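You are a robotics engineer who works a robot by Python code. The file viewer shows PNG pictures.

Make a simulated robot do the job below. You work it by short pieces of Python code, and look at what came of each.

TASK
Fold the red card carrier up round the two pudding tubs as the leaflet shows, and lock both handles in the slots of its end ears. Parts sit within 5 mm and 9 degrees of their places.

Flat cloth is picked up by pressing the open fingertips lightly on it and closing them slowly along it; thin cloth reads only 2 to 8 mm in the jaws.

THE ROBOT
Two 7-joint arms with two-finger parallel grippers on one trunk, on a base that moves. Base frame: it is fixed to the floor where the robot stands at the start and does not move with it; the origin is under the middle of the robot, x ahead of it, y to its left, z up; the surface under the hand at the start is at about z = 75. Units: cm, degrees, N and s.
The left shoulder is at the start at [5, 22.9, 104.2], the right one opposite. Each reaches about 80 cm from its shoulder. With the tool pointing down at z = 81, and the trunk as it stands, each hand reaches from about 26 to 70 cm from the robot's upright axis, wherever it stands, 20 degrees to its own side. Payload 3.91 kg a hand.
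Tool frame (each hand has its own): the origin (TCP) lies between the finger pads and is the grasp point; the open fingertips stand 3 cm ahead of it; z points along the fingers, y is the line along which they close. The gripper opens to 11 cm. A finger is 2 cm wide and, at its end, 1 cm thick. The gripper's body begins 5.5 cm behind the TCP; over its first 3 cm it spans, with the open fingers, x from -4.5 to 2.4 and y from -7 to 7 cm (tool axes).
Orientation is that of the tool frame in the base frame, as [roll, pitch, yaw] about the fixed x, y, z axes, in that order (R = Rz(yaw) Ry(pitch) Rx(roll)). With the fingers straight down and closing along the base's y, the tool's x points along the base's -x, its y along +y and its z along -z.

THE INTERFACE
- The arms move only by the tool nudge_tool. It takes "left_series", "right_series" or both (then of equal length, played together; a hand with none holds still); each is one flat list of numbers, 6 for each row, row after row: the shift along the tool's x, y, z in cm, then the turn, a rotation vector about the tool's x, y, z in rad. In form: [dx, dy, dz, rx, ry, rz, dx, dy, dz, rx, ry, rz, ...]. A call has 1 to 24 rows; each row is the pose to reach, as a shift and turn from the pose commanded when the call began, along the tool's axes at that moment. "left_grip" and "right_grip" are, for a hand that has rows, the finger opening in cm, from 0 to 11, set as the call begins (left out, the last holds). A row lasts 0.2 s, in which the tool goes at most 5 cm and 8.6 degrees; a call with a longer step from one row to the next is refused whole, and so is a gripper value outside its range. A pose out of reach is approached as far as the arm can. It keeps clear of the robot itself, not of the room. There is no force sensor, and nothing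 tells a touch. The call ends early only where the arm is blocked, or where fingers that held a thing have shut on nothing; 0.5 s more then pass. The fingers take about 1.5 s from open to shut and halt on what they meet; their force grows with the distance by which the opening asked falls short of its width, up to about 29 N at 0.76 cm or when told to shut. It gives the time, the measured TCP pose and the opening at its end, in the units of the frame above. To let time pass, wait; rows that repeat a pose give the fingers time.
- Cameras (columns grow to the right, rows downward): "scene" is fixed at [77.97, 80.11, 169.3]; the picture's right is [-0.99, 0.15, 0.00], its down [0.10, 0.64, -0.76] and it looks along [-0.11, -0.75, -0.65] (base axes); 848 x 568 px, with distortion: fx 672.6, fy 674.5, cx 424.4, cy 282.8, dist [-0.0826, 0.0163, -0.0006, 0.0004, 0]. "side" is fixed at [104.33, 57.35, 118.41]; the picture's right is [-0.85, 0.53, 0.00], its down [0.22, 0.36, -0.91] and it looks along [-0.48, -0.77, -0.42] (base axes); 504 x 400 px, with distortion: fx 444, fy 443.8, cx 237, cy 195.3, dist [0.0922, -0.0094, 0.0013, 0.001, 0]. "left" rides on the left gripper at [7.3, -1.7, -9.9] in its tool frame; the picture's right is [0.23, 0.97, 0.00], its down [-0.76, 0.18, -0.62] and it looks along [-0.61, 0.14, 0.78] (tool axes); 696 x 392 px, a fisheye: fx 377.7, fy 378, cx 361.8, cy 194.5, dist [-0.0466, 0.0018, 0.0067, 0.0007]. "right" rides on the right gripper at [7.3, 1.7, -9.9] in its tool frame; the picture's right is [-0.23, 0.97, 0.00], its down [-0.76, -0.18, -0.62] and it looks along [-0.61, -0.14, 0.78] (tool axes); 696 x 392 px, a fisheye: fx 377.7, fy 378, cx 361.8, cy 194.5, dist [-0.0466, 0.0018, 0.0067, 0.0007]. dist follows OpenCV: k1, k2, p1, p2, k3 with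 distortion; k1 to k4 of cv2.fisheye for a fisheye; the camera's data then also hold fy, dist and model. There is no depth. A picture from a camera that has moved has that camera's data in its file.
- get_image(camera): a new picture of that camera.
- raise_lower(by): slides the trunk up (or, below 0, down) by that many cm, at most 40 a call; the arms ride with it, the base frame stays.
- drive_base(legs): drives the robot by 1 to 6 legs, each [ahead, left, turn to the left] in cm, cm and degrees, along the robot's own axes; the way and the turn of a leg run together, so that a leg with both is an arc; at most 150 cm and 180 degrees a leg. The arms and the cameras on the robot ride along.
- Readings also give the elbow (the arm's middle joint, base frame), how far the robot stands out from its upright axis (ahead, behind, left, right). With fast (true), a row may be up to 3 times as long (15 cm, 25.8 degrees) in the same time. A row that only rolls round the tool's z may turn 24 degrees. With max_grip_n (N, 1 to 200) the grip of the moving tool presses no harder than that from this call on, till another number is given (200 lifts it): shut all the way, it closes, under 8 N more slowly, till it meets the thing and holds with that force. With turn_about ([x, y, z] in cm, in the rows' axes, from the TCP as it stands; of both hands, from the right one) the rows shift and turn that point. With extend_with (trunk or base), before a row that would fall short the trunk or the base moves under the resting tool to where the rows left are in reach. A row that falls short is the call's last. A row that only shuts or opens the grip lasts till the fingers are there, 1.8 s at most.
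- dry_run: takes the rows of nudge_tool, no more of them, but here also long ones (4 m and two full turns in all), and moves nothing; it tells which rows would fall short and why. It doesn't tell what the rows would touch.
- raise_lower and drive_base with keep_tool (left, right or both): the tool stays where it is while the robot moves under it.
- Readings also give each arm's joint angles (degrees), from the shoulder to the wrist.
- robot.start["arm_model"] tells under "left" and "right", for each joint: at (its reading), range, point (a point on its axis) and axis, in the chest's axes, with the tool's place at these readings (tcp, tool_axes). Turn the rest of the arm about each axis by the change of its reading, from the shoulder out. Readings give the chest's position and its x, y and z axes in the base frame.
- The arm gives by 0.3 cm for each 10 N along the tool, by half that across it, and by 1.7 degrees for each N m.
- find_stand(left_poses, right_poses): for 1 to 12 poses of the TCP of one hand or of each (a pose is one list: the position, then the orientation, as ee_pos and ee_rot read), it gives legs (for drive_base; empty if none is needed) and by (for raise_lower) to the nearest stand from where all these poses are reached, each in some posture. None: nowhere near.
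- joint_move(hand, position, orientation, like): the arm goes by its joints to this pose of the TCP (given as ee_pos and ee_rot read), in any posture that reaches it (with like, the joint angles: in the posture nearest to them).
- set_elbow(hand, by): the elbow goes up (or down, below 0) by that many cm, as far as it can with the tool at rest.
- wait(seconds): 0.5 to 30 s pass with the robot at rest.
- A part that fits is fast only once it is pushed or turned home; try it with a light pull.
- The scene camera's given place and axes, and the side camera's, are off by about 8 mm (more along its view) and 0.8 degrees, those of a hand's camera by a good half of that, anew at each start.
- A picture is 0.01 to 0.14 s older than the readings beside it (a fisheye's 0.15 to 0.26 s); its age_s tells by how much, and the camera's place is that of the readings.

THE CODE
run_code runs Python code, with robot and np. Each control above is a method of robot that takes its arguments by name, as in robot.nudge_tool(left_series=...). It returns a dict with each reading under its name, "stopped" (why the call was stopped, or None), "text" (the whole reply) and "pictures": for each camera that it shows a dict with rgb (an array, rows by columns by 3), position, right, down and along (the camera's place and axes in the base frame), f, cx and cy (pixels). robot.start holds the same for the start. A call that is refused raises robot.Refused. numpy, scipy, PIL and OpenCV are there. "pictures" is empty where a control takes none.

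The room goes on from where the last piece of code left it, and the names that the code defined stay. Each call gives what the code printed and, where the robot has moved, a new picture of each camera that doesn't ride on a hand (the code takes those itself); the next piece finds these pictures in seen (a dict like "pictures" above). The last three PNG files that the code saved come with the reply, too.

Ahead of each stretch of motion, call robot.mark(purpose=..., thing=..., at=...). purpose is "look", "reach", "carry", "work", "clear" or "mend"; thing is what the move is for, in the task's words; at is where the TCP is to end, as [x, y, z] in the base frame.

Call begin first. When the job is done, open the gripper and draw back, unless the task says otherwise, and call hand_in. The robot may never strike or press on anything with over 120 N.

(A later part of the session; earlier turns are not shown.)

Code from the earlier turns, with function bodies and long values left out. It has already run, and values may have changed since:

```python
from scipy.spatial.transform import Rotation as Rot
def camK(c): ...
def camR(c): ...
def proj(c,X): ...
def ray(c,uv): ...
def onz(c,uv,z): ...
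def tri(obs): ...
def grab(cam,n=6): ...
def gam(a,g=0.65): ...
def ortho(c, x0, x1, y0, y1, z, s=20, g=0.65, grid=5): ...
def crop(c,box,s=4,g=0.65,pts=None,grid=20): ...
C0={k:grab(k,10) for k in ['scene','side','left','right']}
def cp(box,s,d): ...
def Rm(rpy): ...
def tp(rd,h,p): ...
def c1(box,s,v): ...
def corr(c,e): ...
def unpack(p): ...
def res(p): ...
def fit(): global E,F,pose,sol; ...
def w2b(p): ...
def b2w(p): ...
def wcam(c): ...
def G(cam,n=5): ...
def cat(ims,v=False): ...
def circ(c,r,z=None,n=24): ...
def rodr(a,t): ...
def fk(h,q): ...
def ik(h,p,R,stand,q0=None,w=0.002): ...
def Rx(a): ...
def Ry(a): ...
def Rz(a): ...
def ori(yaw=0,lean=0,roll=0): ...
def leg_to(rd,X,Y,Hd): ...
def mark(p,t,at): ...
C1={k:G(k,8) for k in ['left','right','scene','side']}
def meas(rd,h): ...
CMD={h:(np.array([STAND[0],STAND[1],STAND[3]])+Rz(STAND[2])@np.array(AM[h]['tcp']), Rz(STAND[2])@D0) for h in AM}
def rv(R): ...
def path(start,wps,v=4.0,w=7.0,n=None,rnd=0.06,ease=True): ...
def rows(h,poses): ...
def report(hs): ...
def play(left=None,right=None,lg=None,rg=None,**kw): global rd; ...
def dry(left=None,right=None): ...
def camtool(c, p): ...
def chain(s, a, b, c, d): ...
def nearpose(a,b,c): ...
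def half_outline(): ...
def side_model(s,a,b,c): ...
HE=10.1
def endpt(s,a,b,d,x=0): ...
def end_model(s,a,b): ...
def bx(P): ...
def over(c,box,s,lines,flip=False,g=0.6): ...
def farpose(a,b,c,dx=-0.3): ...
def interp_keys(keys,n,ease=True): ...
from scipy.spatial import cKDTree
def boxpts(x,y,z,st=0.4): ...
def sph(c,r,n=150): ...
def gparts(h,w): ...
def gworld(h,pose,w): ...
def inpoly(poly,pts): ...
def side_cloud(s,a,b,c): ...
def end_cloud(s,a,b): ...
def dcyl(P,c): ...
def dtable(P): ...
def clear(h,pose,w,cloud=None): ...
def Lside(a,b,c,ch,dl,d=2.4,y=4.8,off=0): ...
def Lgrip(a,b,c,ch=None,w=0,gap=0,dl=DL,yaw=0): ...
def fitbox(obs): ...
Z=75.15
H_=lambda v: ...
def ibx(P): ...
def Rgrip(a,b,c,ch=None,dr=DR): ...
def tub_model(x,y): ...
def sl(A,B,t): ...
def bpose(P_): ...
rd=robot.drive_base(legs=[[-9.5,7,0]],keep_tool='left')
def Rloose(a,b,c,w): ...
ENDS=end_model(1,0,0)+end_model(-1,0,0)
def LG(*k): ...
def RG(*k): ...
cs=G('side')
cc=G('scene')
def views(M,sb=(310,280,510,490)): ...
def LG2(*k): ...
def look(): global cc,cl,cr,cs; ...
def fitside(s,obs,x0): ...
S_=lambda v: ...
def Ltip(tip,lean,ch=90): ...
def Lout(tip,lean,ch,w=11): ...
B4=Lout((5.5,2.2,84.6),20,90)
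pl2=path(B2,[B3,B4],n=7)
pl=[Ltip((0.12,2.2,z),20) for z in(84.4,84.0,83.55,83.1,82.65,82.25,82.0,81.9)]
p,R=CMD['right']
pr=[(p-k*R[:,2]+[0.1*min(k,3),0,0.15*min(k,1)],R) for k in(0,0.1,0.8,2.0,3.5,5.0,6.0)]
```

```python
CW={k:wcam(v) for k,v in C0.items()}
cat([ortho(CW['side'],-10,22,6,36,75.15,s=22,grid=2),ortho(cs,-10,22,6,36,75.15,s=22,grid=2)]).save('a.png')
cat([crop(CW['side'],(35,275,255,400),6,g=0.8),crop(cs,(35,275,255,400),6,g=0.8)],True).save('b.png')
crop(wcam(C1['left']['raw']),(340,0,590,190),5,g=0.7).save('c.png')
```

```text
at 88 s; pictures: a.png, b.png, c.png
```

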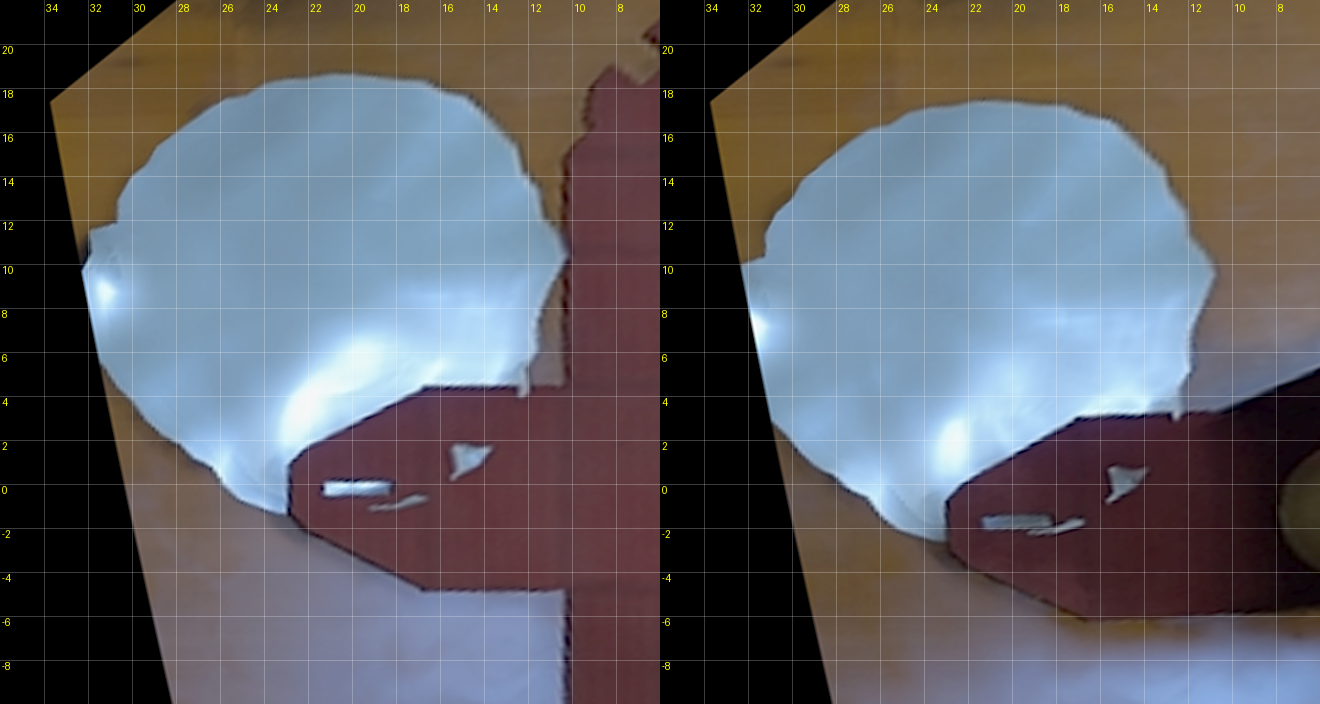

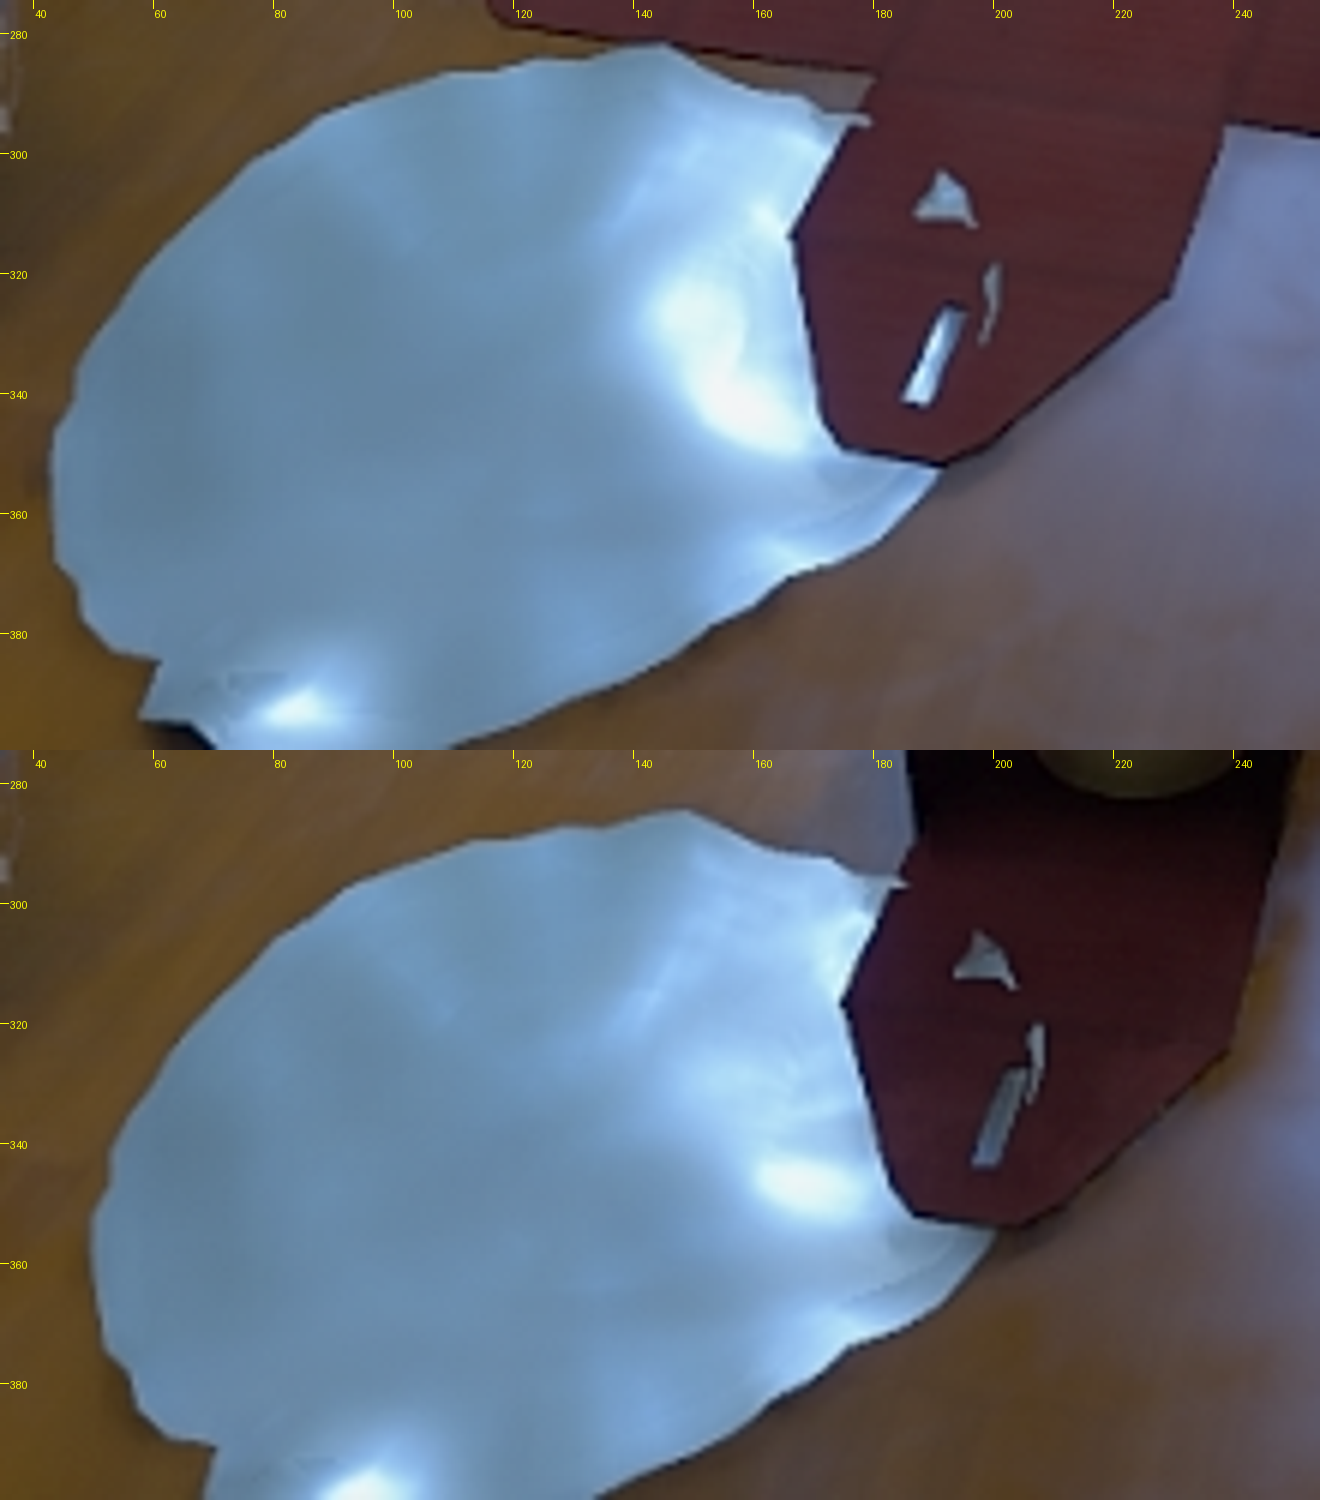

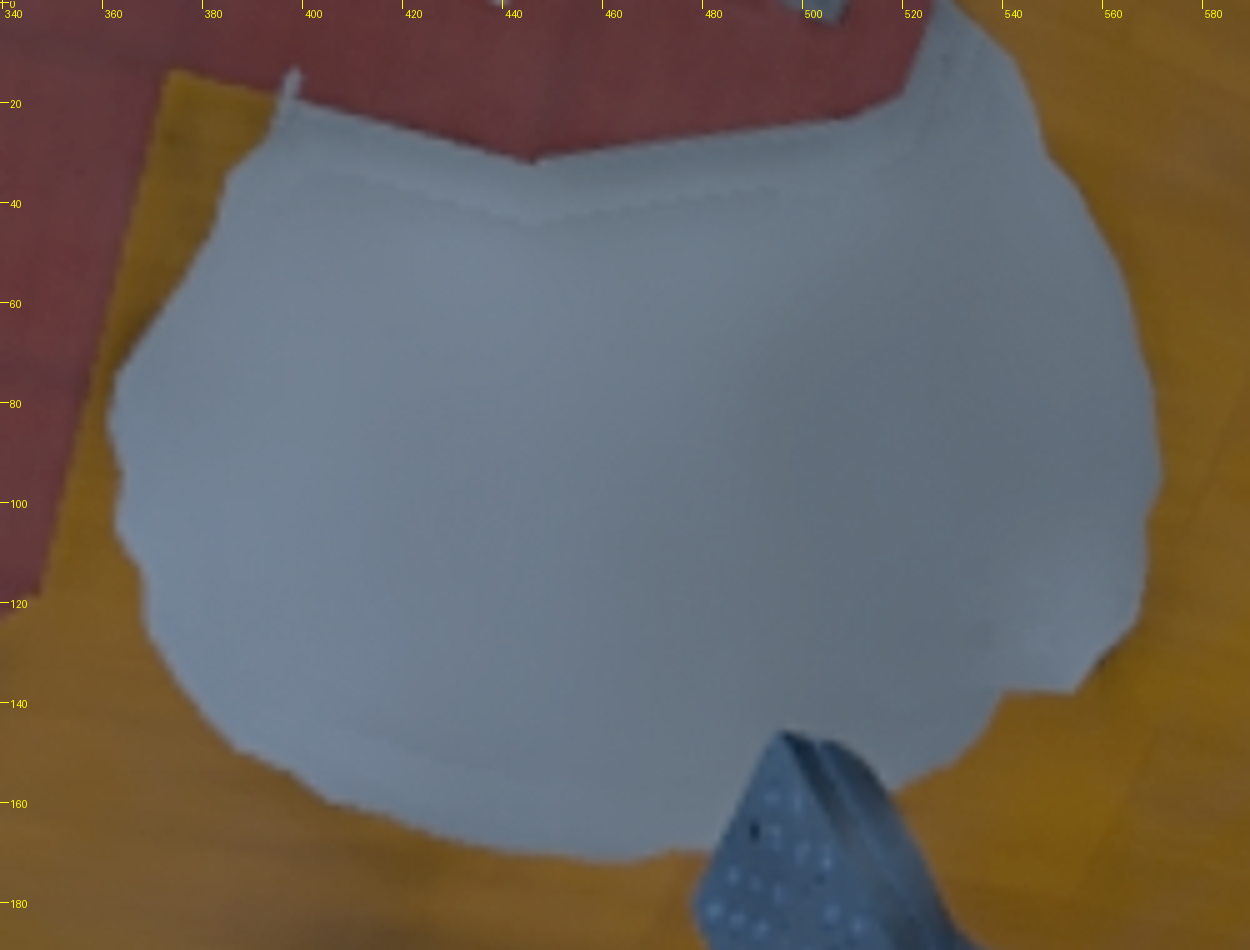

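```python
D_=lambda v:c1((160,160),4,(v[0]-800,v[1]))
BOX=fitbox([(cc,(0,-17.97,Z),S_((567,219))),(cc,(0,-21.11,Z),S_((596,189))),(cc,(-4.68,-16.49,Z),S_((634,278))),(cs,(4.68,16.49,Z),D_((861,628))),(cs,(-4.68,16.49,Z),D_((1119,665))),(cs,(0,17.97,Z),D_((979,676))),(cs,(0,21.11,Z),D_((956,738)))])
print(ibx(CMD['left'][0]+3*CMD['left'][1][:,2]))
yL=ibx(CMD['left'][0]+3*CMD['left'][1][:,2])[1]
P_=Ltip((0.05,yL,81.35),20); P_=(P_[0],Rz(0.2)@P_[1])
mark('work','both handles of the carrier',P_[0])
play(left=path(CMD['left'],[P_],n=3)+[P_]*2,lg=0)
look(); ENDS=end_model(1,0,0)+end_model(-1,0,0); SHUT=side_model(-1,90.4,180,90)+side_model(1,90.4,180,90); views(SHUT+ENDS)
crop(cs,(170,195,280,305),10,g=0.55,grid=10).save('b.png')
```

```text
box [-0.79  0.36  2.86] res 2.3
[ 0.03  2.27 81.6 ]
left at [-0.83  3.54 84.57] err [ 0.08 -0.12  0.4 ] [-0.1  -0.   -0.39] w 0.39 q [  85.   29. -104.   92.   94.  -55.  -27.]
t 89.1 chest [-48.8   -0.84 114.16] stopped None
at 89 s; pictures: scene, side, a.png, c.png, b.png
```

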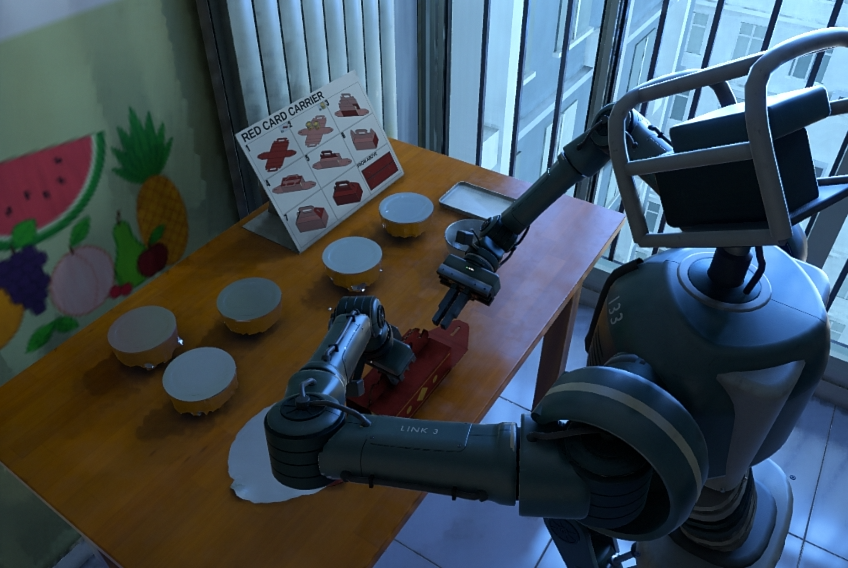

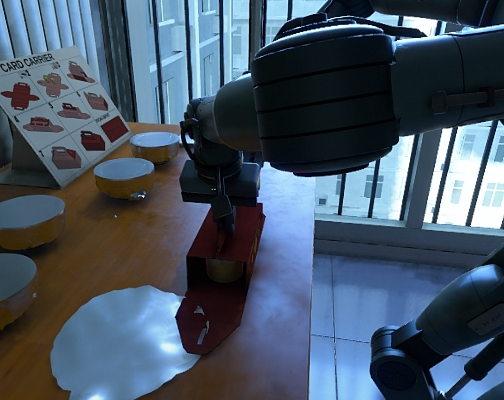

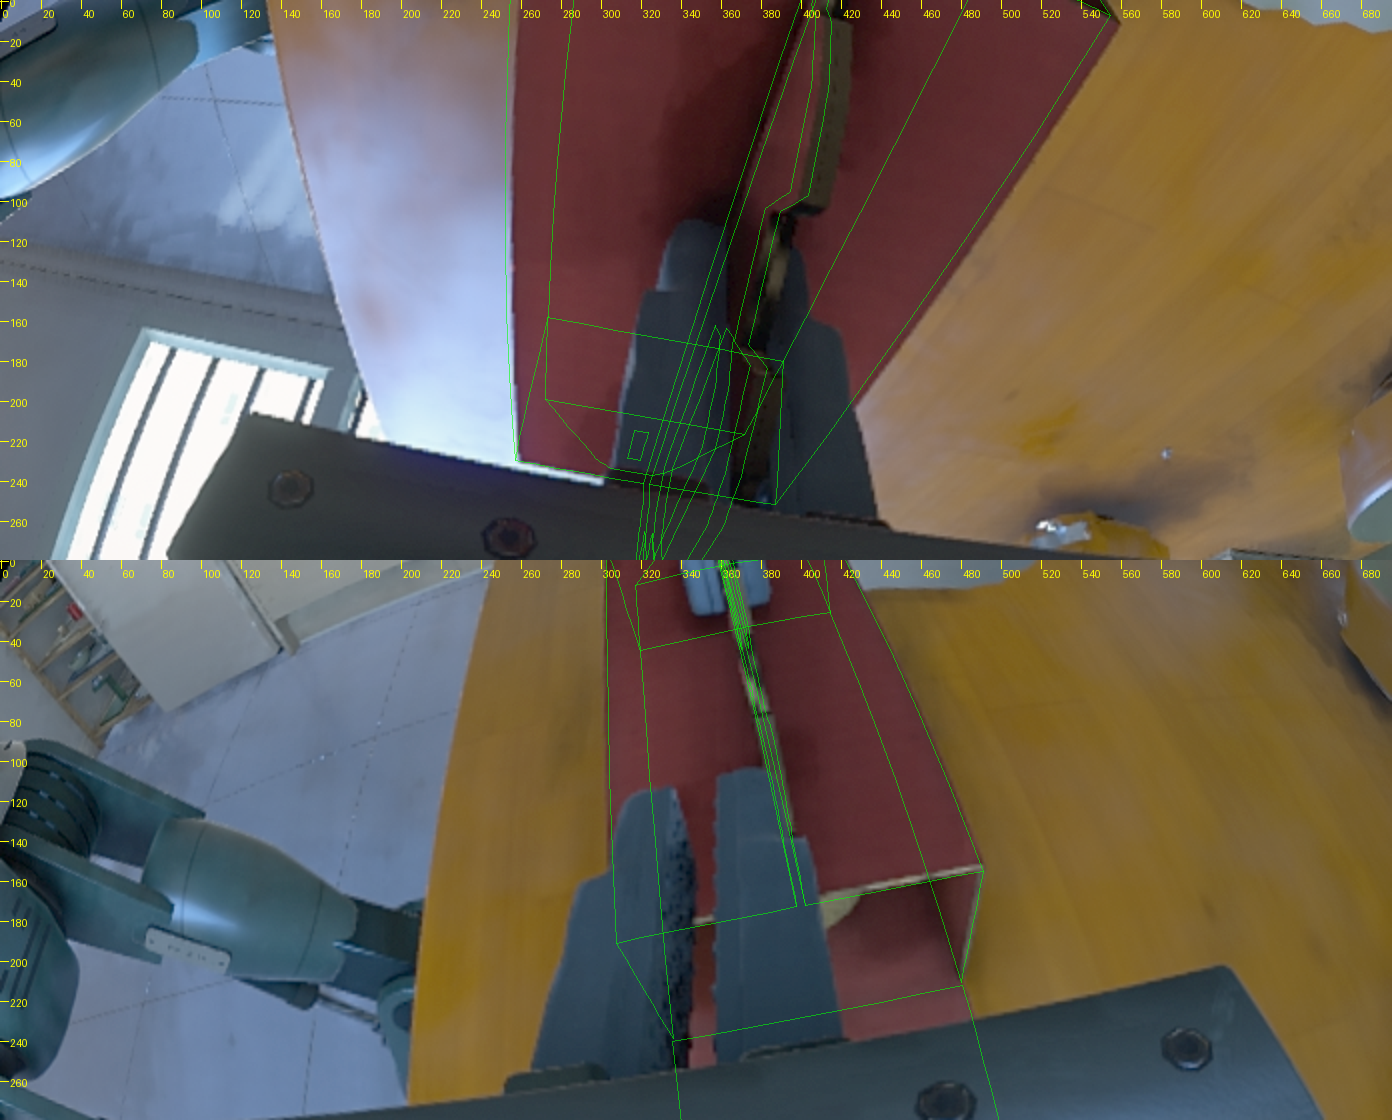

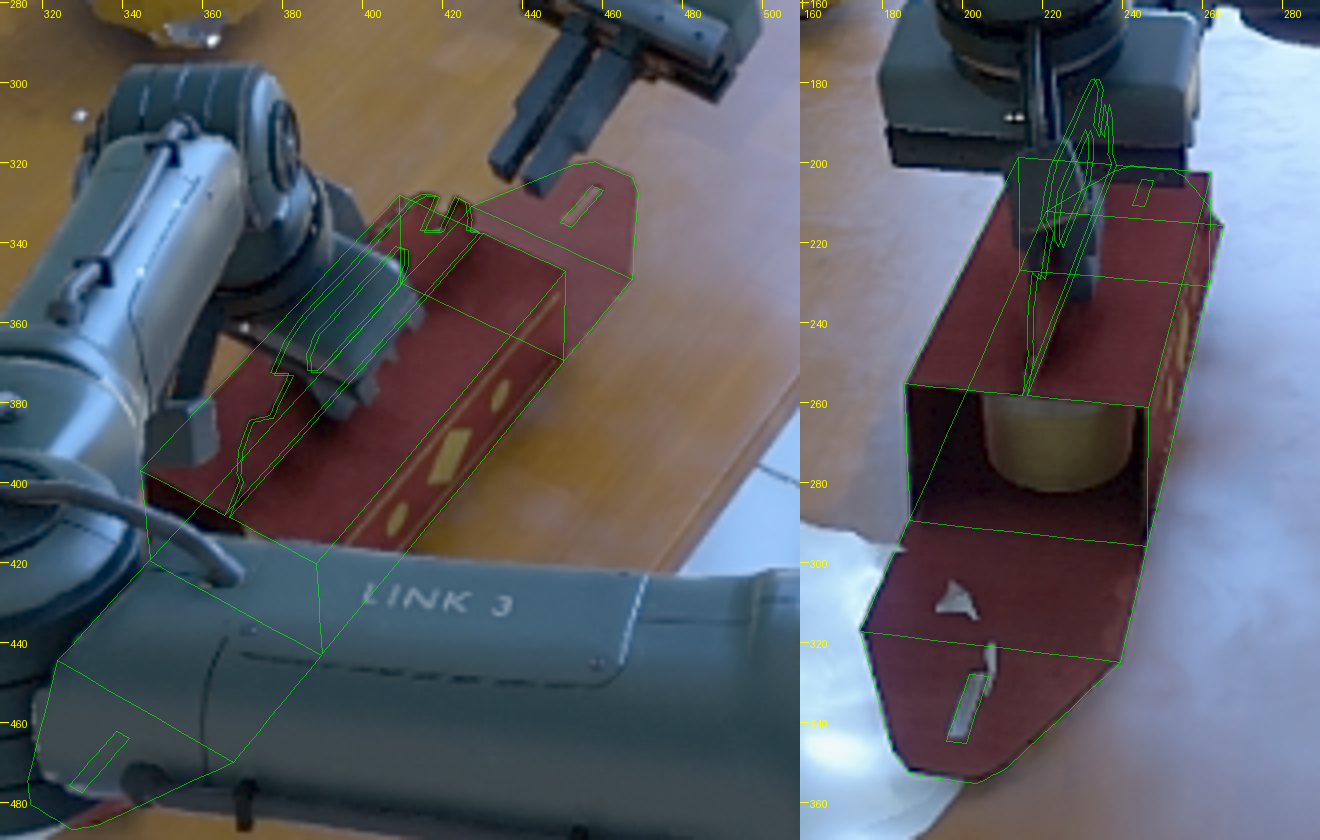

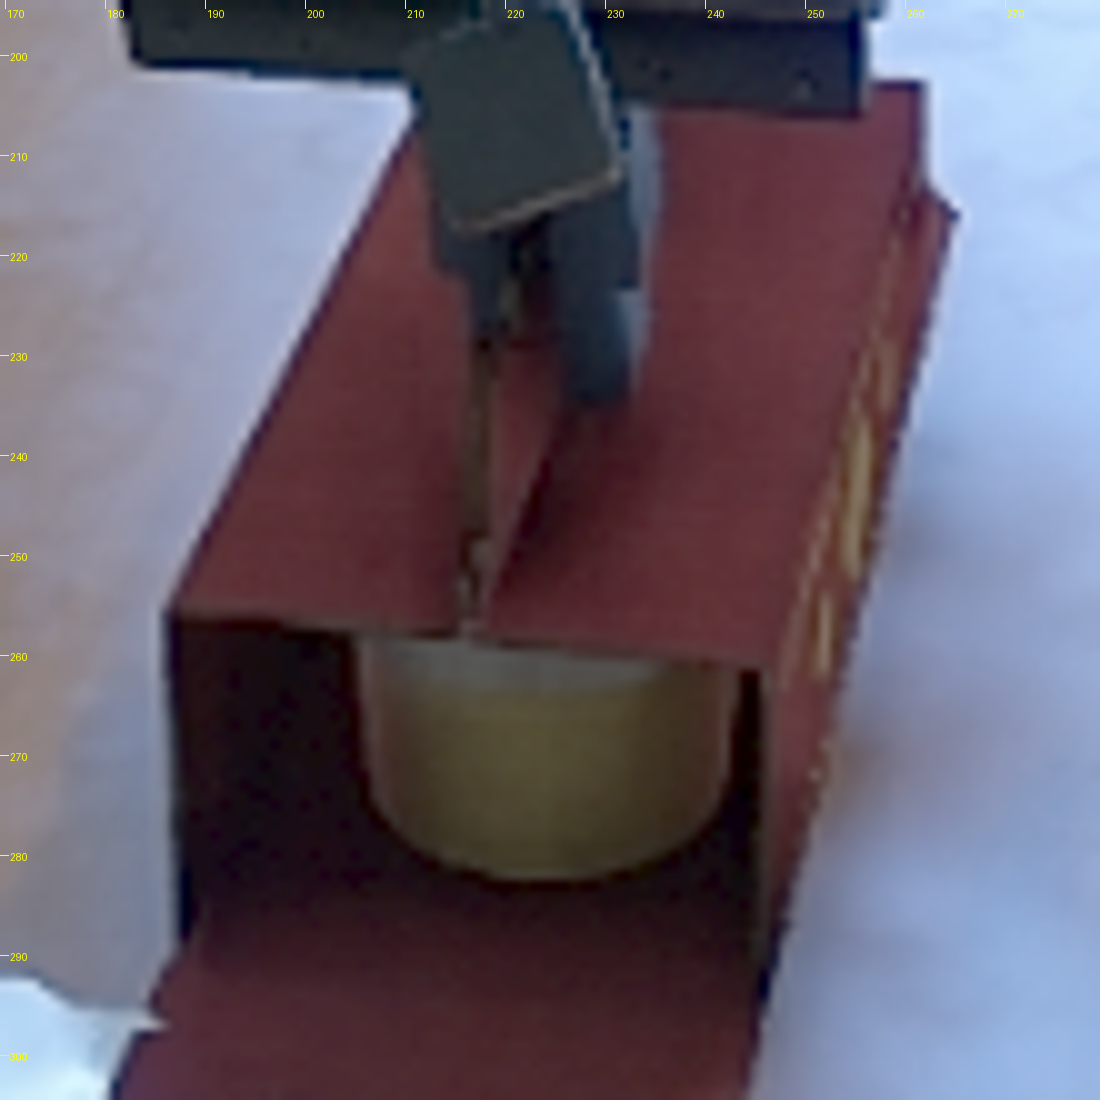

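```python
CMD['right']=(CMD['right'][0]+[-0.13,0.15,-0.05],Rot.from_rotvec(np.radians([0,0.18,0.05])).as_matrix()@CMD['right'][1])
def Rtip(tip,lean,px=0,dz=0):
    # tool point (px,0,3+dz) is put at 'tip' (box frame)
    R=Rz(BOX[2])@ori(90,lean,180); return (bx(tip)-R@np.array([px,0,3+dz]),R)
cloudS=np.vstack([side_cloud(1,90.4,180,90),side_cloud(-1,90.4,180,90)])
RP=5.65
def Rpinch(a,lean=15,dz=0):
    a=np.radians(a); return Rtip((0,-(HE+RP*np.cos(a)),75.13+RP*np.sin(a)+dz),lean,-0.73,-0.06)
TL=cKDTree(np.vstack(list(gworld('left',CMD['left'],.4).values())))
def dL(P_,w): return 'L %.1f'%TL.query(np.vstack(list(gworld('right',P_,w).values())))[0].min()
pr=path(CMD['right'],[Rtip((0,-15.5,80),30),Rpinch(0,15,0.7)],n=9)
for P_ in pr[::2]: print(P_[0].round(1),clear('right',P_,11,cloudS),dL(P_,11))
for a in(0,30,55,68): P_=Rpinch(a); print(a,clear('right',P_,9.3,cloudS),dL(P_,9.3),clear('right',P_,9.3,end_cloud(-1,a,a)).split('body')[-1])
t=robot.dry_run(right_series=rows('right',pr+[Rpinch(a) for a in(0,30,55,68)]))['text']; print(t); assert 'every row' in t
mark('reach','right end wall of the carrier',Rpinch(0)[0])
play(right=pr,rg=11)
look(); views(SHUT+ENDS)
```

```text
[ -1.5 -13.3  85.9] table f 8.5 body 9.1 cam 20.7 wr 12.3 | bowls 9.9 tubs 5.1 | card f+ 3.0 f- 3.3 body 10.7 cam 15.4 wrist 14.3 L 12.9
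[ -0.8 -14.7  84.6] table f 6.7 body 9.5 cam 20.5 wr 13.7 | bowls 12.1 tubs 5.5 | card f+ 3.1 f- 3.3 body 10.6 cam 14.2 wrist 14.4 L 14.0
[ -0.2 -16.   83.2] table f 5.2 body 9.9 cam 19.6 wr 14.6 | bowls 13.1 tubs 6.3 | card f+ 3.8 f- 3.9 body 10.2 cam 12.2 wrist 14.1 L 15.6
[  0.  -16.1  80.8] table f 2.7 body 9.1 cam 16.8 wr 13.8 | bowls 13.8 tubs 6.8 | card f+ 4.4 f- 4.4 body 8.1 cam 8.1 wrist 11.3 L 12.1
[ -0.  -15.4  78.9] table f 0.7 body 8.0 cam 14.2 wr 12.4 | bowls 13.8 tubs 6.5 | card f+ 4.2 f- 4.2 body 6.1 cam 4.7 wrist 8.6 L 9.3
0 table f 0.0 body 7.3 cam 13.5 wr 11.7 | bowls 13.7 tubs 6.1 | card f+ 4.1 f- 4.1 body 5.7 cam 4.2 wrist 8.2 L 9.3  7.2 cam 13.5 wrist 11.7
30 table f 2.8 body 10.1 cam 16.3 wr 14.6 | bowls 14.3 tubs 5.5 | card f+ 3.3 f- 3.3 body 6.0 cam 5.7 wrist 9.4 L 8.9  3.8 cam 13.8 wrist 8.4
55 table f 4.6 body 11.9 cam 18.2 wr 16.4 | bowls 15.2 tubs 4.0 | card f+ 1.7 f- 1.7 body 5.8 cam 6.4 wrist 9.6 L 8.0  2.0 cam 11.2 wrist 6.0
68 table f 5.2 body 12.5 cam 18.8 wr 17.0 | bowls 15.7 tubs 3.2 | card f+ 0.5 f- 0.5 body 5.5 cam 6.6 wrist 9.3 L 7.1  1.6 cam 9.7 wrist 5.2
right hand would fall short: row 3, 4, 5, 6, 7, 8, 9, 10, 11, 12, 13 (row 3: joint 3, 5 at its end (1 is at the shoulder); short by 0.5 cm and 4.0 degrees; another posture of the arm reaches the last pose; with extend_with the robot looks for a place from which the rows are in reach)
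Traceback (most recent call last):
  File "code55", line 15, in <module>
    t=robot.dry_run(right_series=rows('right',pr+[Rpinch(a) for a in(0,30,55,68)]))['text']; print(t); assert 'every row' in t
                                                                                                              ^^^^^^^^^^^^^^^^
AssertionError
at 89 s; pictures: scene, side
```

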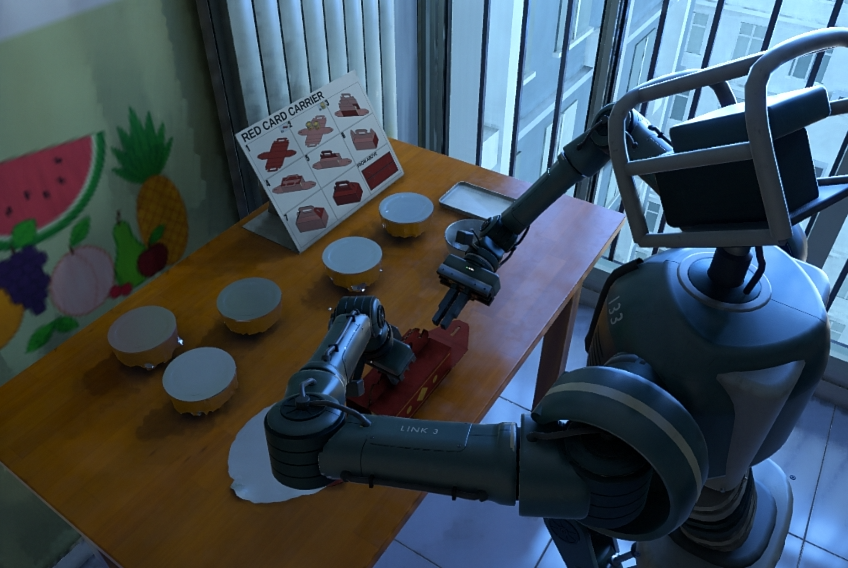

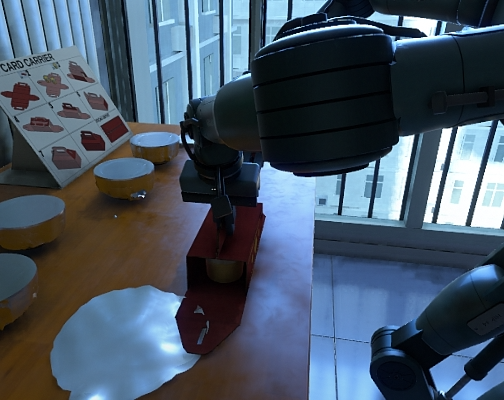

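```python
STAND=[-48.8,-0.84,-0.6,114.16]
q0=np.array(rd['right_joint angles'])
def fkw(h,q):
    a,b,ps,_=fk(h,q); Rs=Rz(STAND[2]); o=np.array([STAND[0],STAND[1],STAND[3]]); return (Rs@a+o,Rs@b)
print(fkw('right',q0)[0],CMD['right'][0])
cloudA=np.vstack([cloudS,end_cloud(-1,0,0)])
for tgt in [Rtip((0,-17,84),18),Rtip((0,-19,86),20)]:
  for seed in ([80,35,-105,90,-75,55,0],[95,35,-125,90,-60,50,0]):
    q1,e,ps=ik('right',*tgt,STAND,seed); print(q1.round(),round(e,2))
    for t in np.linspace(0,1,9)[1:-1]:
        P_=fkw('right',q0+(q1-q0)*t); print('  ',(P_[0]+3*P_[1][:,2]).round(1),clear('right',P_,0.7,cloudA),dL(P_,.7))
q=q1
for P_ in [Rpinch(0),Rpinch(68),Rtip((0,-20,79),62),Rtip((0,-11,86),55),Rtip((0,-7,84.5),42),Rtip((0,-2,82),35)]:
    q,e,ps=ik('right',*P_,STAND,q); print(q.round(),round(e,2))
```

```text
[ -1.82 -12.93  86.22] [ -1.62 -12.98  86.23]
[  87.   43. -102.   92.  -79.   63.  -49.] 0.0
   [ 3.7 -9.4 85.4] table f 9.2 body 9.3 cam 21.3 wr 12.4 | bowls 10.5 tubs 4.3 | card f+ 3.4 f- 3.0 body 8.0 cam 15.2 wrist 12.5 L 11.4
   [  8.2 -10.1  85.4] table f 9.1 body 9.7 cam 21.7 wr 13.3 | bowls 11.9 tubs 6.6 | card f+ 5.7 f- 4.1 body 7.0 cam 14.9 wrist 12.7 L 13.0
   [ 11.  -11.7  84.9] table f 8.6 body 9.7 cam 21.8 wr 14.1 | bowls 10.6 tubs 8.8 | card f+ 8.3 f- 6.3 body 6.4 cam 14.6 wrist 12.7 L 14.8
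   [ 12.  -13.6  84. ] table f 7.8 body 9.8 cam 21.6 wr 14.9 | bowls 8.9 tubs 9.2 | card f+ 9.5 f- 7.3 body 6.7 cam 14.4 wrist 13.1 L 15.4
   [ 11.2 -15.2  83.1] table f 7.0 body 10.3 cam 21.2 wr 15.9 | bowls 9.1 tubs 9.6 | card f+ 9.2 f- 7.3 body 7.2 cam 13.9 wrist 13.5 L 16.1
   [  8.6 -16.2  82.4] table f 6.6 body 11.5 cam 21.0 wr 17.0 | bowls 11.3 tubs 9.2 | card f+ 7.8 f- 6.5 body 8.1 cam 13.2 wrist 14.0 L 15.3
   [  4.8 -16.6  82.6] table f 7.1 body 13.5 cam 21.3 wr 18.5 | bowls 14.0 tubs 7.9 | card f+ 6.6 f- 6.2 body 10.2 cam 12.5 wrist 14.8 L 14.6
[  98.   40. -119.   92.  -68.   54.  -52.] 0.0
   [ 3.8 -9.9 85.6] table f 9.4 body 9.5 cam 21.5 wr 12.7 | bowls 10.5 tubs 4.7 | card f+ 3.7 f- 3.2 body 8.6 cam 15.7 wrist 12.8 L 11.7
   [  8.2 -11.   85.7] table f 9.4 body 10.1 cam 22.1 wr 13.7 | bowls 11.9 tubs 7.3 | card f+ 6.2 f- 4.6 body 7.9 cam 15.7 wrist 13.6 L 13.6
   [ 11.1 -12.8  85.3] table f 9.0 body 10.1 cam 22.2 wr 14.6 | bowls 10.3 tubs 9.9 | card f+ 9.0 f- 7.2 body 7.5 cam 15.6 wrist 13.9 L 15.9
   [ 12.1 -14.8  84.5] table f 8.2 body 10.2 cam 22.0 wr 15.5 | bowls 8.6 tubs 10.3 | card f+ 10.2 f- 8.2 body 7.9 cam 15.3 wrist 14.3 L 16.6
   [ 11.2 -16.3  83.5] table f 7.4 body 10.7 cam 21.6 wr 16.4 | bowls 8.8 tubs 10.6 | card f+ 10.0 f- 8.3 body 8.4 cam 14.8 wrist 14.7 L 17.1
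   [  8.7 -17.2  82.7] table f 6.9 body 11.8 cam 21.2 wr 17.3 | bowls 11.1 tubs 10.1 | card f+ 8.7 f- 7.5 body 9.1 cam 13.9 wrist 14.9 L 16.2
   [  4.8 -17.2  82.8] table f 7.2 body 13.6 cam 21.4 wr 18.7 | bowls 13.7 tubs 8.5 | card f+ 7.2 f- 6.9 body 10.7 cam 12.9 wrist 15.3 L 15.1
[  87.   47. -100.   92.  -76.   66.  -53.] 0.0
   [ 4.1 -9.7 85.6] table f 9.4 body 9.5 cam 21.5 wr 12.6 | bowls 10.5 tubs 4.7 | card f+ 3.7 f- 3.3 body 8.3 cam 15.6 wrist 12.7 L 11.5
   [  8.8 -10.8  85.9] table f 9.6 body 10.1 cam 22.1 wr 13.7 | bowls 11.9 tubs 7.6 | card f+ 6.6 f- 5.0 body 7.5 cam 15.6 wrist 13.3 L 13.6
   [ 11.7 -12.8  85.6] table f 9.3 body 10.3 cam 22.4 wr 14.7 | bowls 9.8 tubs 9.9 | card f+ 9.6 f- 7.7 body 7.5 cam 15.8 wrist 13.8 L 15.6
   [ 12.7 -15.1  84.9] table f 8.7 body 10.6 cam 22.4 wr 15.7 | bowls 8.2 tubs 10.6 | card f+ 11.0 f- 9.0 body 8.2 cam 15.9 wrist 14.5 L 16.5
   [ 11.7 -17.   84.1] table f 8.0 body 11.3 cam 22.3 wr 16.9 | bowls 8.5 tubs 11.4 | card f+ 11.0 f- 9.3 body 9.0 cam 15.8 wrist 15.4 L 17.5
   [  9.  -18.1  83.7] table f 7.9 body 12.7 cam 22.3 wr 18.3 | bowls 10.9 tubs 11.3 | card f+ 9.9 f- 8.6 body 10.3 cam 15.4 wrist 16.2 L 17.7
   [  5.  -18.6  84.2] table f 8.7 body 15.0 cam 23.0 wr 20.0 | bowls 13.3 tubs 10.3 | card f+ 9.0 f- 8.6 body 12.7 cam 15.2 wrist 17.5 L 17.3
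[  99.   44. -117.   92.  -66.   57.  -57.] 0.0
   [  4.1 -10.3  85.8] table f 9.6 body 9.7 cam 21.7 wr 12.9 | bowls 10.5 tubs 5.1 | card f+ 4.0 f- 3.6 body 8.9 cam 16.1 wrist 13.0 L 12.0
   [  8.8 -11.8  86.2] table f 9.9 body 10.5 cam 22.5 wr 14.1 | bowls 11.9 tubs 8.4 | card f+ 7.2 f- 5.6 body 8.4 cam 16.5 wrist 14.1 L 14.4
   [ 11.8 -14.1  86. ] table f 9.7 body 10.7 cam 22.8 wr 15.2 | bowls 9.5 tubs 11.1 | card f+ 10.4 f- 8.7 body 8.7 cam 16.8 wrist 15.1 L 16.8
   [ 12.8 -16.5  85.3] table f 9.1 body 11.0 cam 22.8 wr 16.3 | bowls 8.0 tubs 11.8 | card f+ 11.9 f- 10.1 body 9.5 cam 16.9 wrist 15.9 L 17.8
   [ 11.8 -18.3  84.5] table f 8.4 body 11.7 cam 22.6 wr 17.4 | bowls 8.5 tubs 12.5 | card f+ 12.0 f- 10.5 body 10.4 cam 16.7 wrist 16.6 L 18.8
   [  9.1 -19.3  84. ] table f 8.2 body 13.0 cam 22.5 wr 18.6 | bowls 10.8 tubs 12.4 | card f+ 10.6 f- 9.2 body 11.4 cam 16.2 wrist 17.2 L 18.5
   [  5.1 -19.3  84.4] table f 8.8 body 15.2 cam 23.1 wr 20.2 | bowls 13.1 tubs 11.0 | card f+ 9.3 f- 8.8 body 13.3 cam 15.6 wrist 18.0 L 17.8
[  89.   32. -122.   85.  -74.   47.  -49.] 0.0
[  95.   30. -120.   89.  -73.   51.  -43.] 0.0
[  60.   47.  -87.   64.  -31.   65. -108.] 0.0
[ 73.  47. -94.  85. -42.  51. -83.] 0.0
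[  83.   39. -104.   89.  -56.   45.  -64.] 0.0
[  86.   28. -110.   87.  -64.   41.  -51.] 0.0
at 89 s; pictures: none, as the robot has not moved
```

```python
tgt=Rtip((0,-17,84),18); b_=bpose(tgt)
mark('reach','right end wall of the carrier',Rpinch(0)[0])
rd=robot.joint_move(hand='right',position=b_[:3],orientation=b_[3:],like=[87,43,-102,92,-79,63,-49]); CMD['right']=tgt; report(['left','right'])
assert not rd['stopped']
pr=path(CMD['right'],[Rpinch(0,15,0.7)],n=8)
t=robot.dry_run(right_series=rows('right',pr+[Rpinch(a) for a in(0,30,55,68)]))['text']; print(t); assert 'every row' in t
play(right=pr,rg=11)
look(); views(SHUT+ENDS)
```

```text
left at [-0.88  3.6  84.47] err [ 0.03 -0.05  0.3 ] [-0.1   0.09 -0.32] w 0.39 q [  86.   29. -106.   92.   95.  -54.  -27.]
right at [  0.12 -17.51  86.92] err [0.02 0.04 0.07] [0.2  0.01 0.11] w 0.73 q [  85.   44. -100.   92.  -80.   64.  -49.]
t 92.2 chest [-48.8   -0.84 114.14] stopped None
every row is in reach
right at [ -0.15 -15.44  78.93] err [-0.14 -0.02  0.07] [ 0.3  -0.08  0.28] w 10.96 q [  78.   37. -103.   86.  -87.   58.  -47.]
t 94.0 chest [-48.79  -0.84 114.14] stopped None
at 94 s; pictures: scene, side, a.png, c.png
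```

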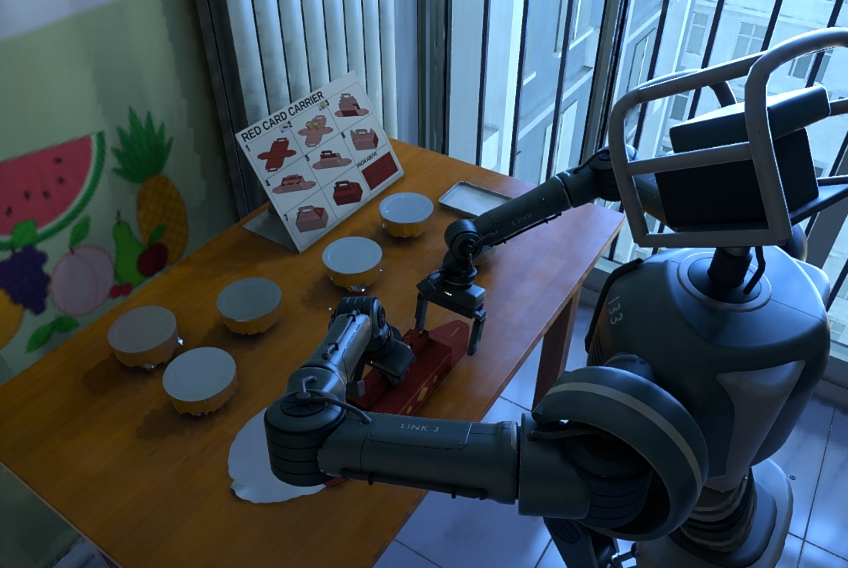

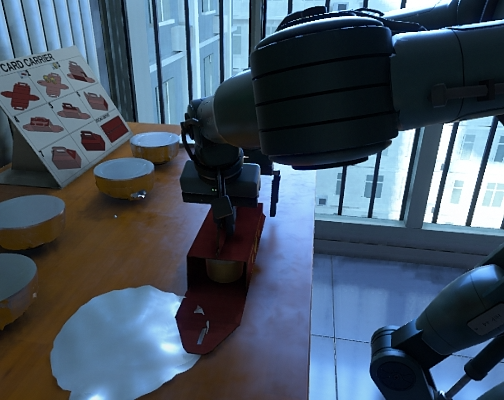

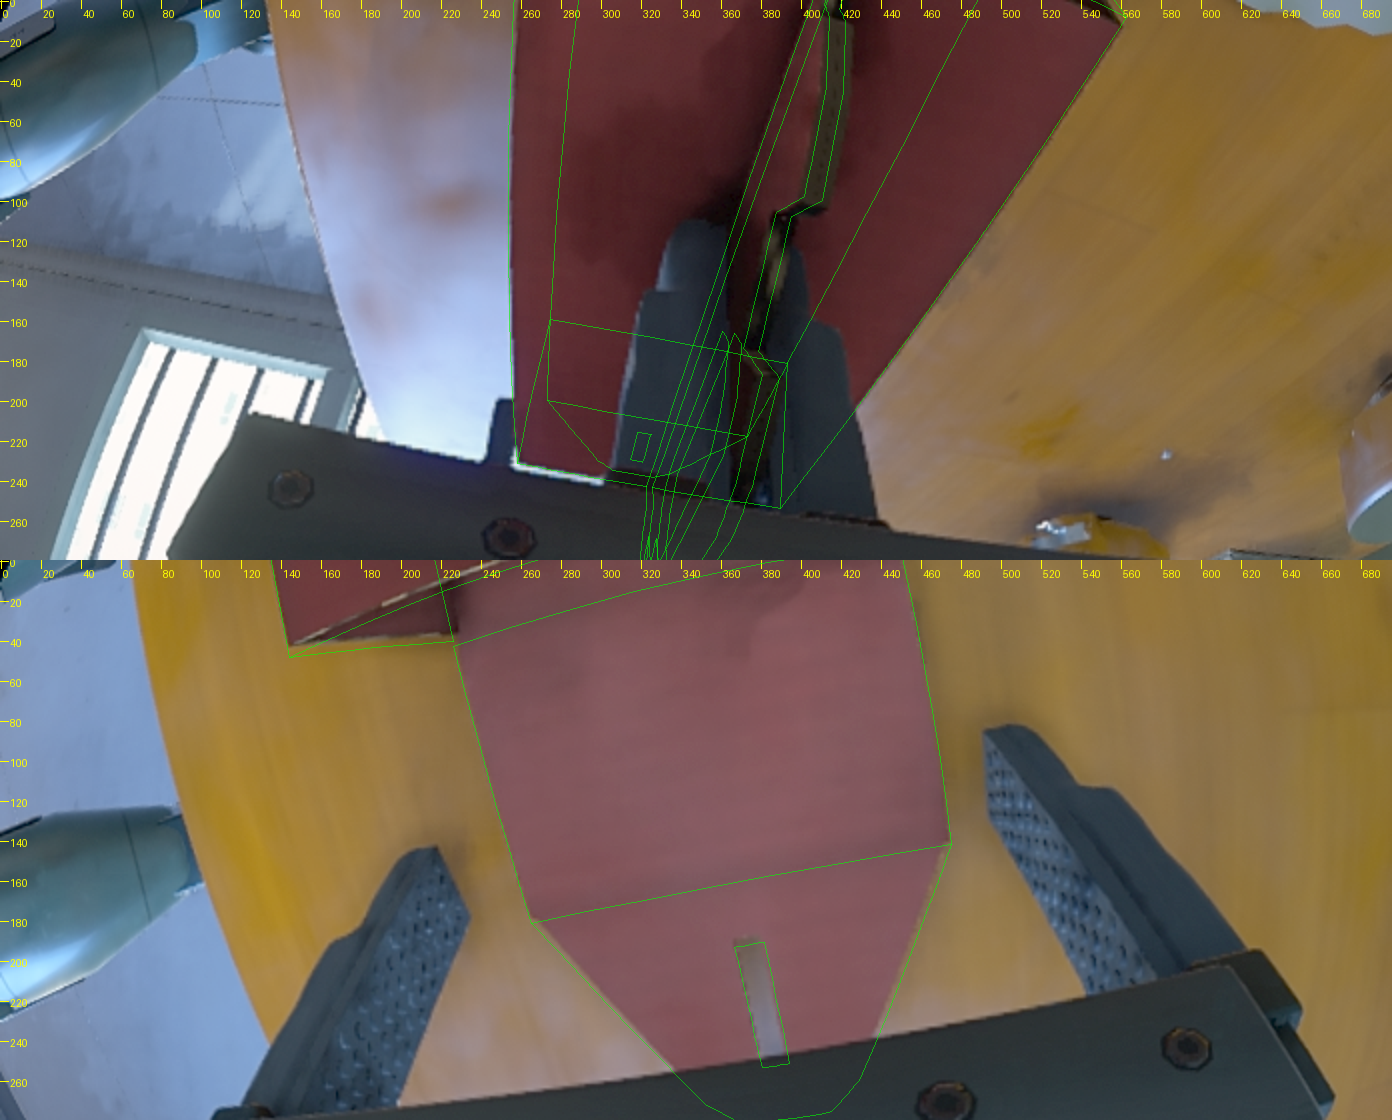

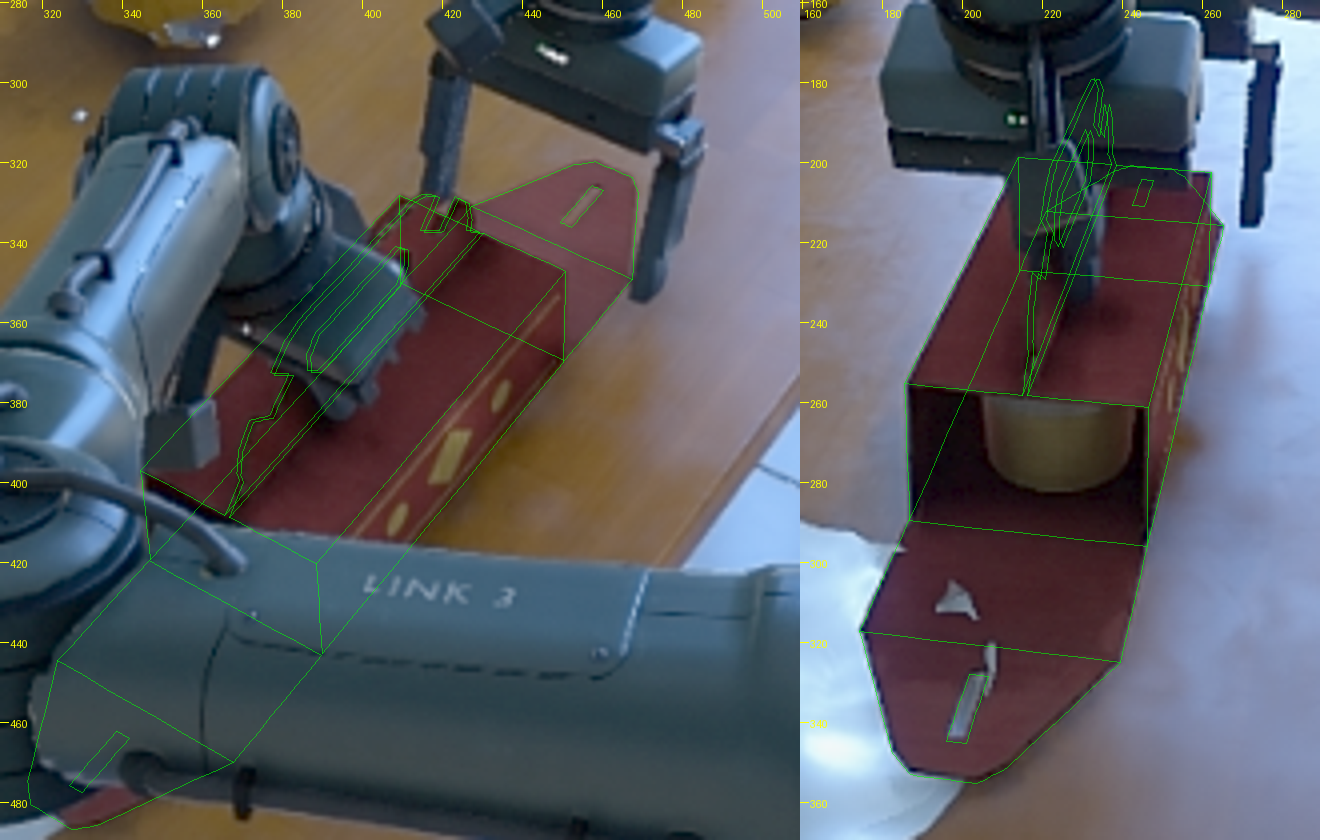

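```python
def Rp2(a,lean=15,dz=0): P_=Rpinch(a,lean,dz); return (P_[0]+[0.12,0.05,-0.05],Rz(-0.2)@P_[1])
play(right=path(CMD['right'],[Rp2(0,15,-0.2)],n=4))
play(right=[CMD['right']],rg=8.95)
assert rd['right_width']>9.1
mark('work','right end wall of the carrier',Rp2(67)[0])
pr=[Rp2(a) for a in(0,2,6,12,19,26,32,35)]
play(right=pr)
look(); views(SHUT+end_model(1,0,0)+end_model(-1,35,35))
```

```text
right at [  0.11 -15.42  78.07] err [-0.   -0.05  0.16] [ 0.1   0.   -0.29] w 10.95 q [  77.   36. -103.   85.  -87.   58.  -47.]
t 95.3 chest [-48.83  -0.84 114.15] stopped None
right at [  0.04 -15.44  78.16] err [-0.07 -0.06  0.25] [ 0.    0.   -0.29] w 9.34 q [  77.   36. -103.   85.  -88.   58.  -47.]
t 95.8 chest [-48.84  -0.83 114.13] stopped None
right at [  0.19 -14.42  81.35] err [ 0.12 -0.06  0.  ] [-0.3  -0.11  0.09] w 9.28 q [  80.   36. -102.   88.  -87.   61.  -44.]
t 97.8 chest [-48.8   -0.84 114.13] stopped None
at 98 s; pictures: scene, side, a.png, c.png
```

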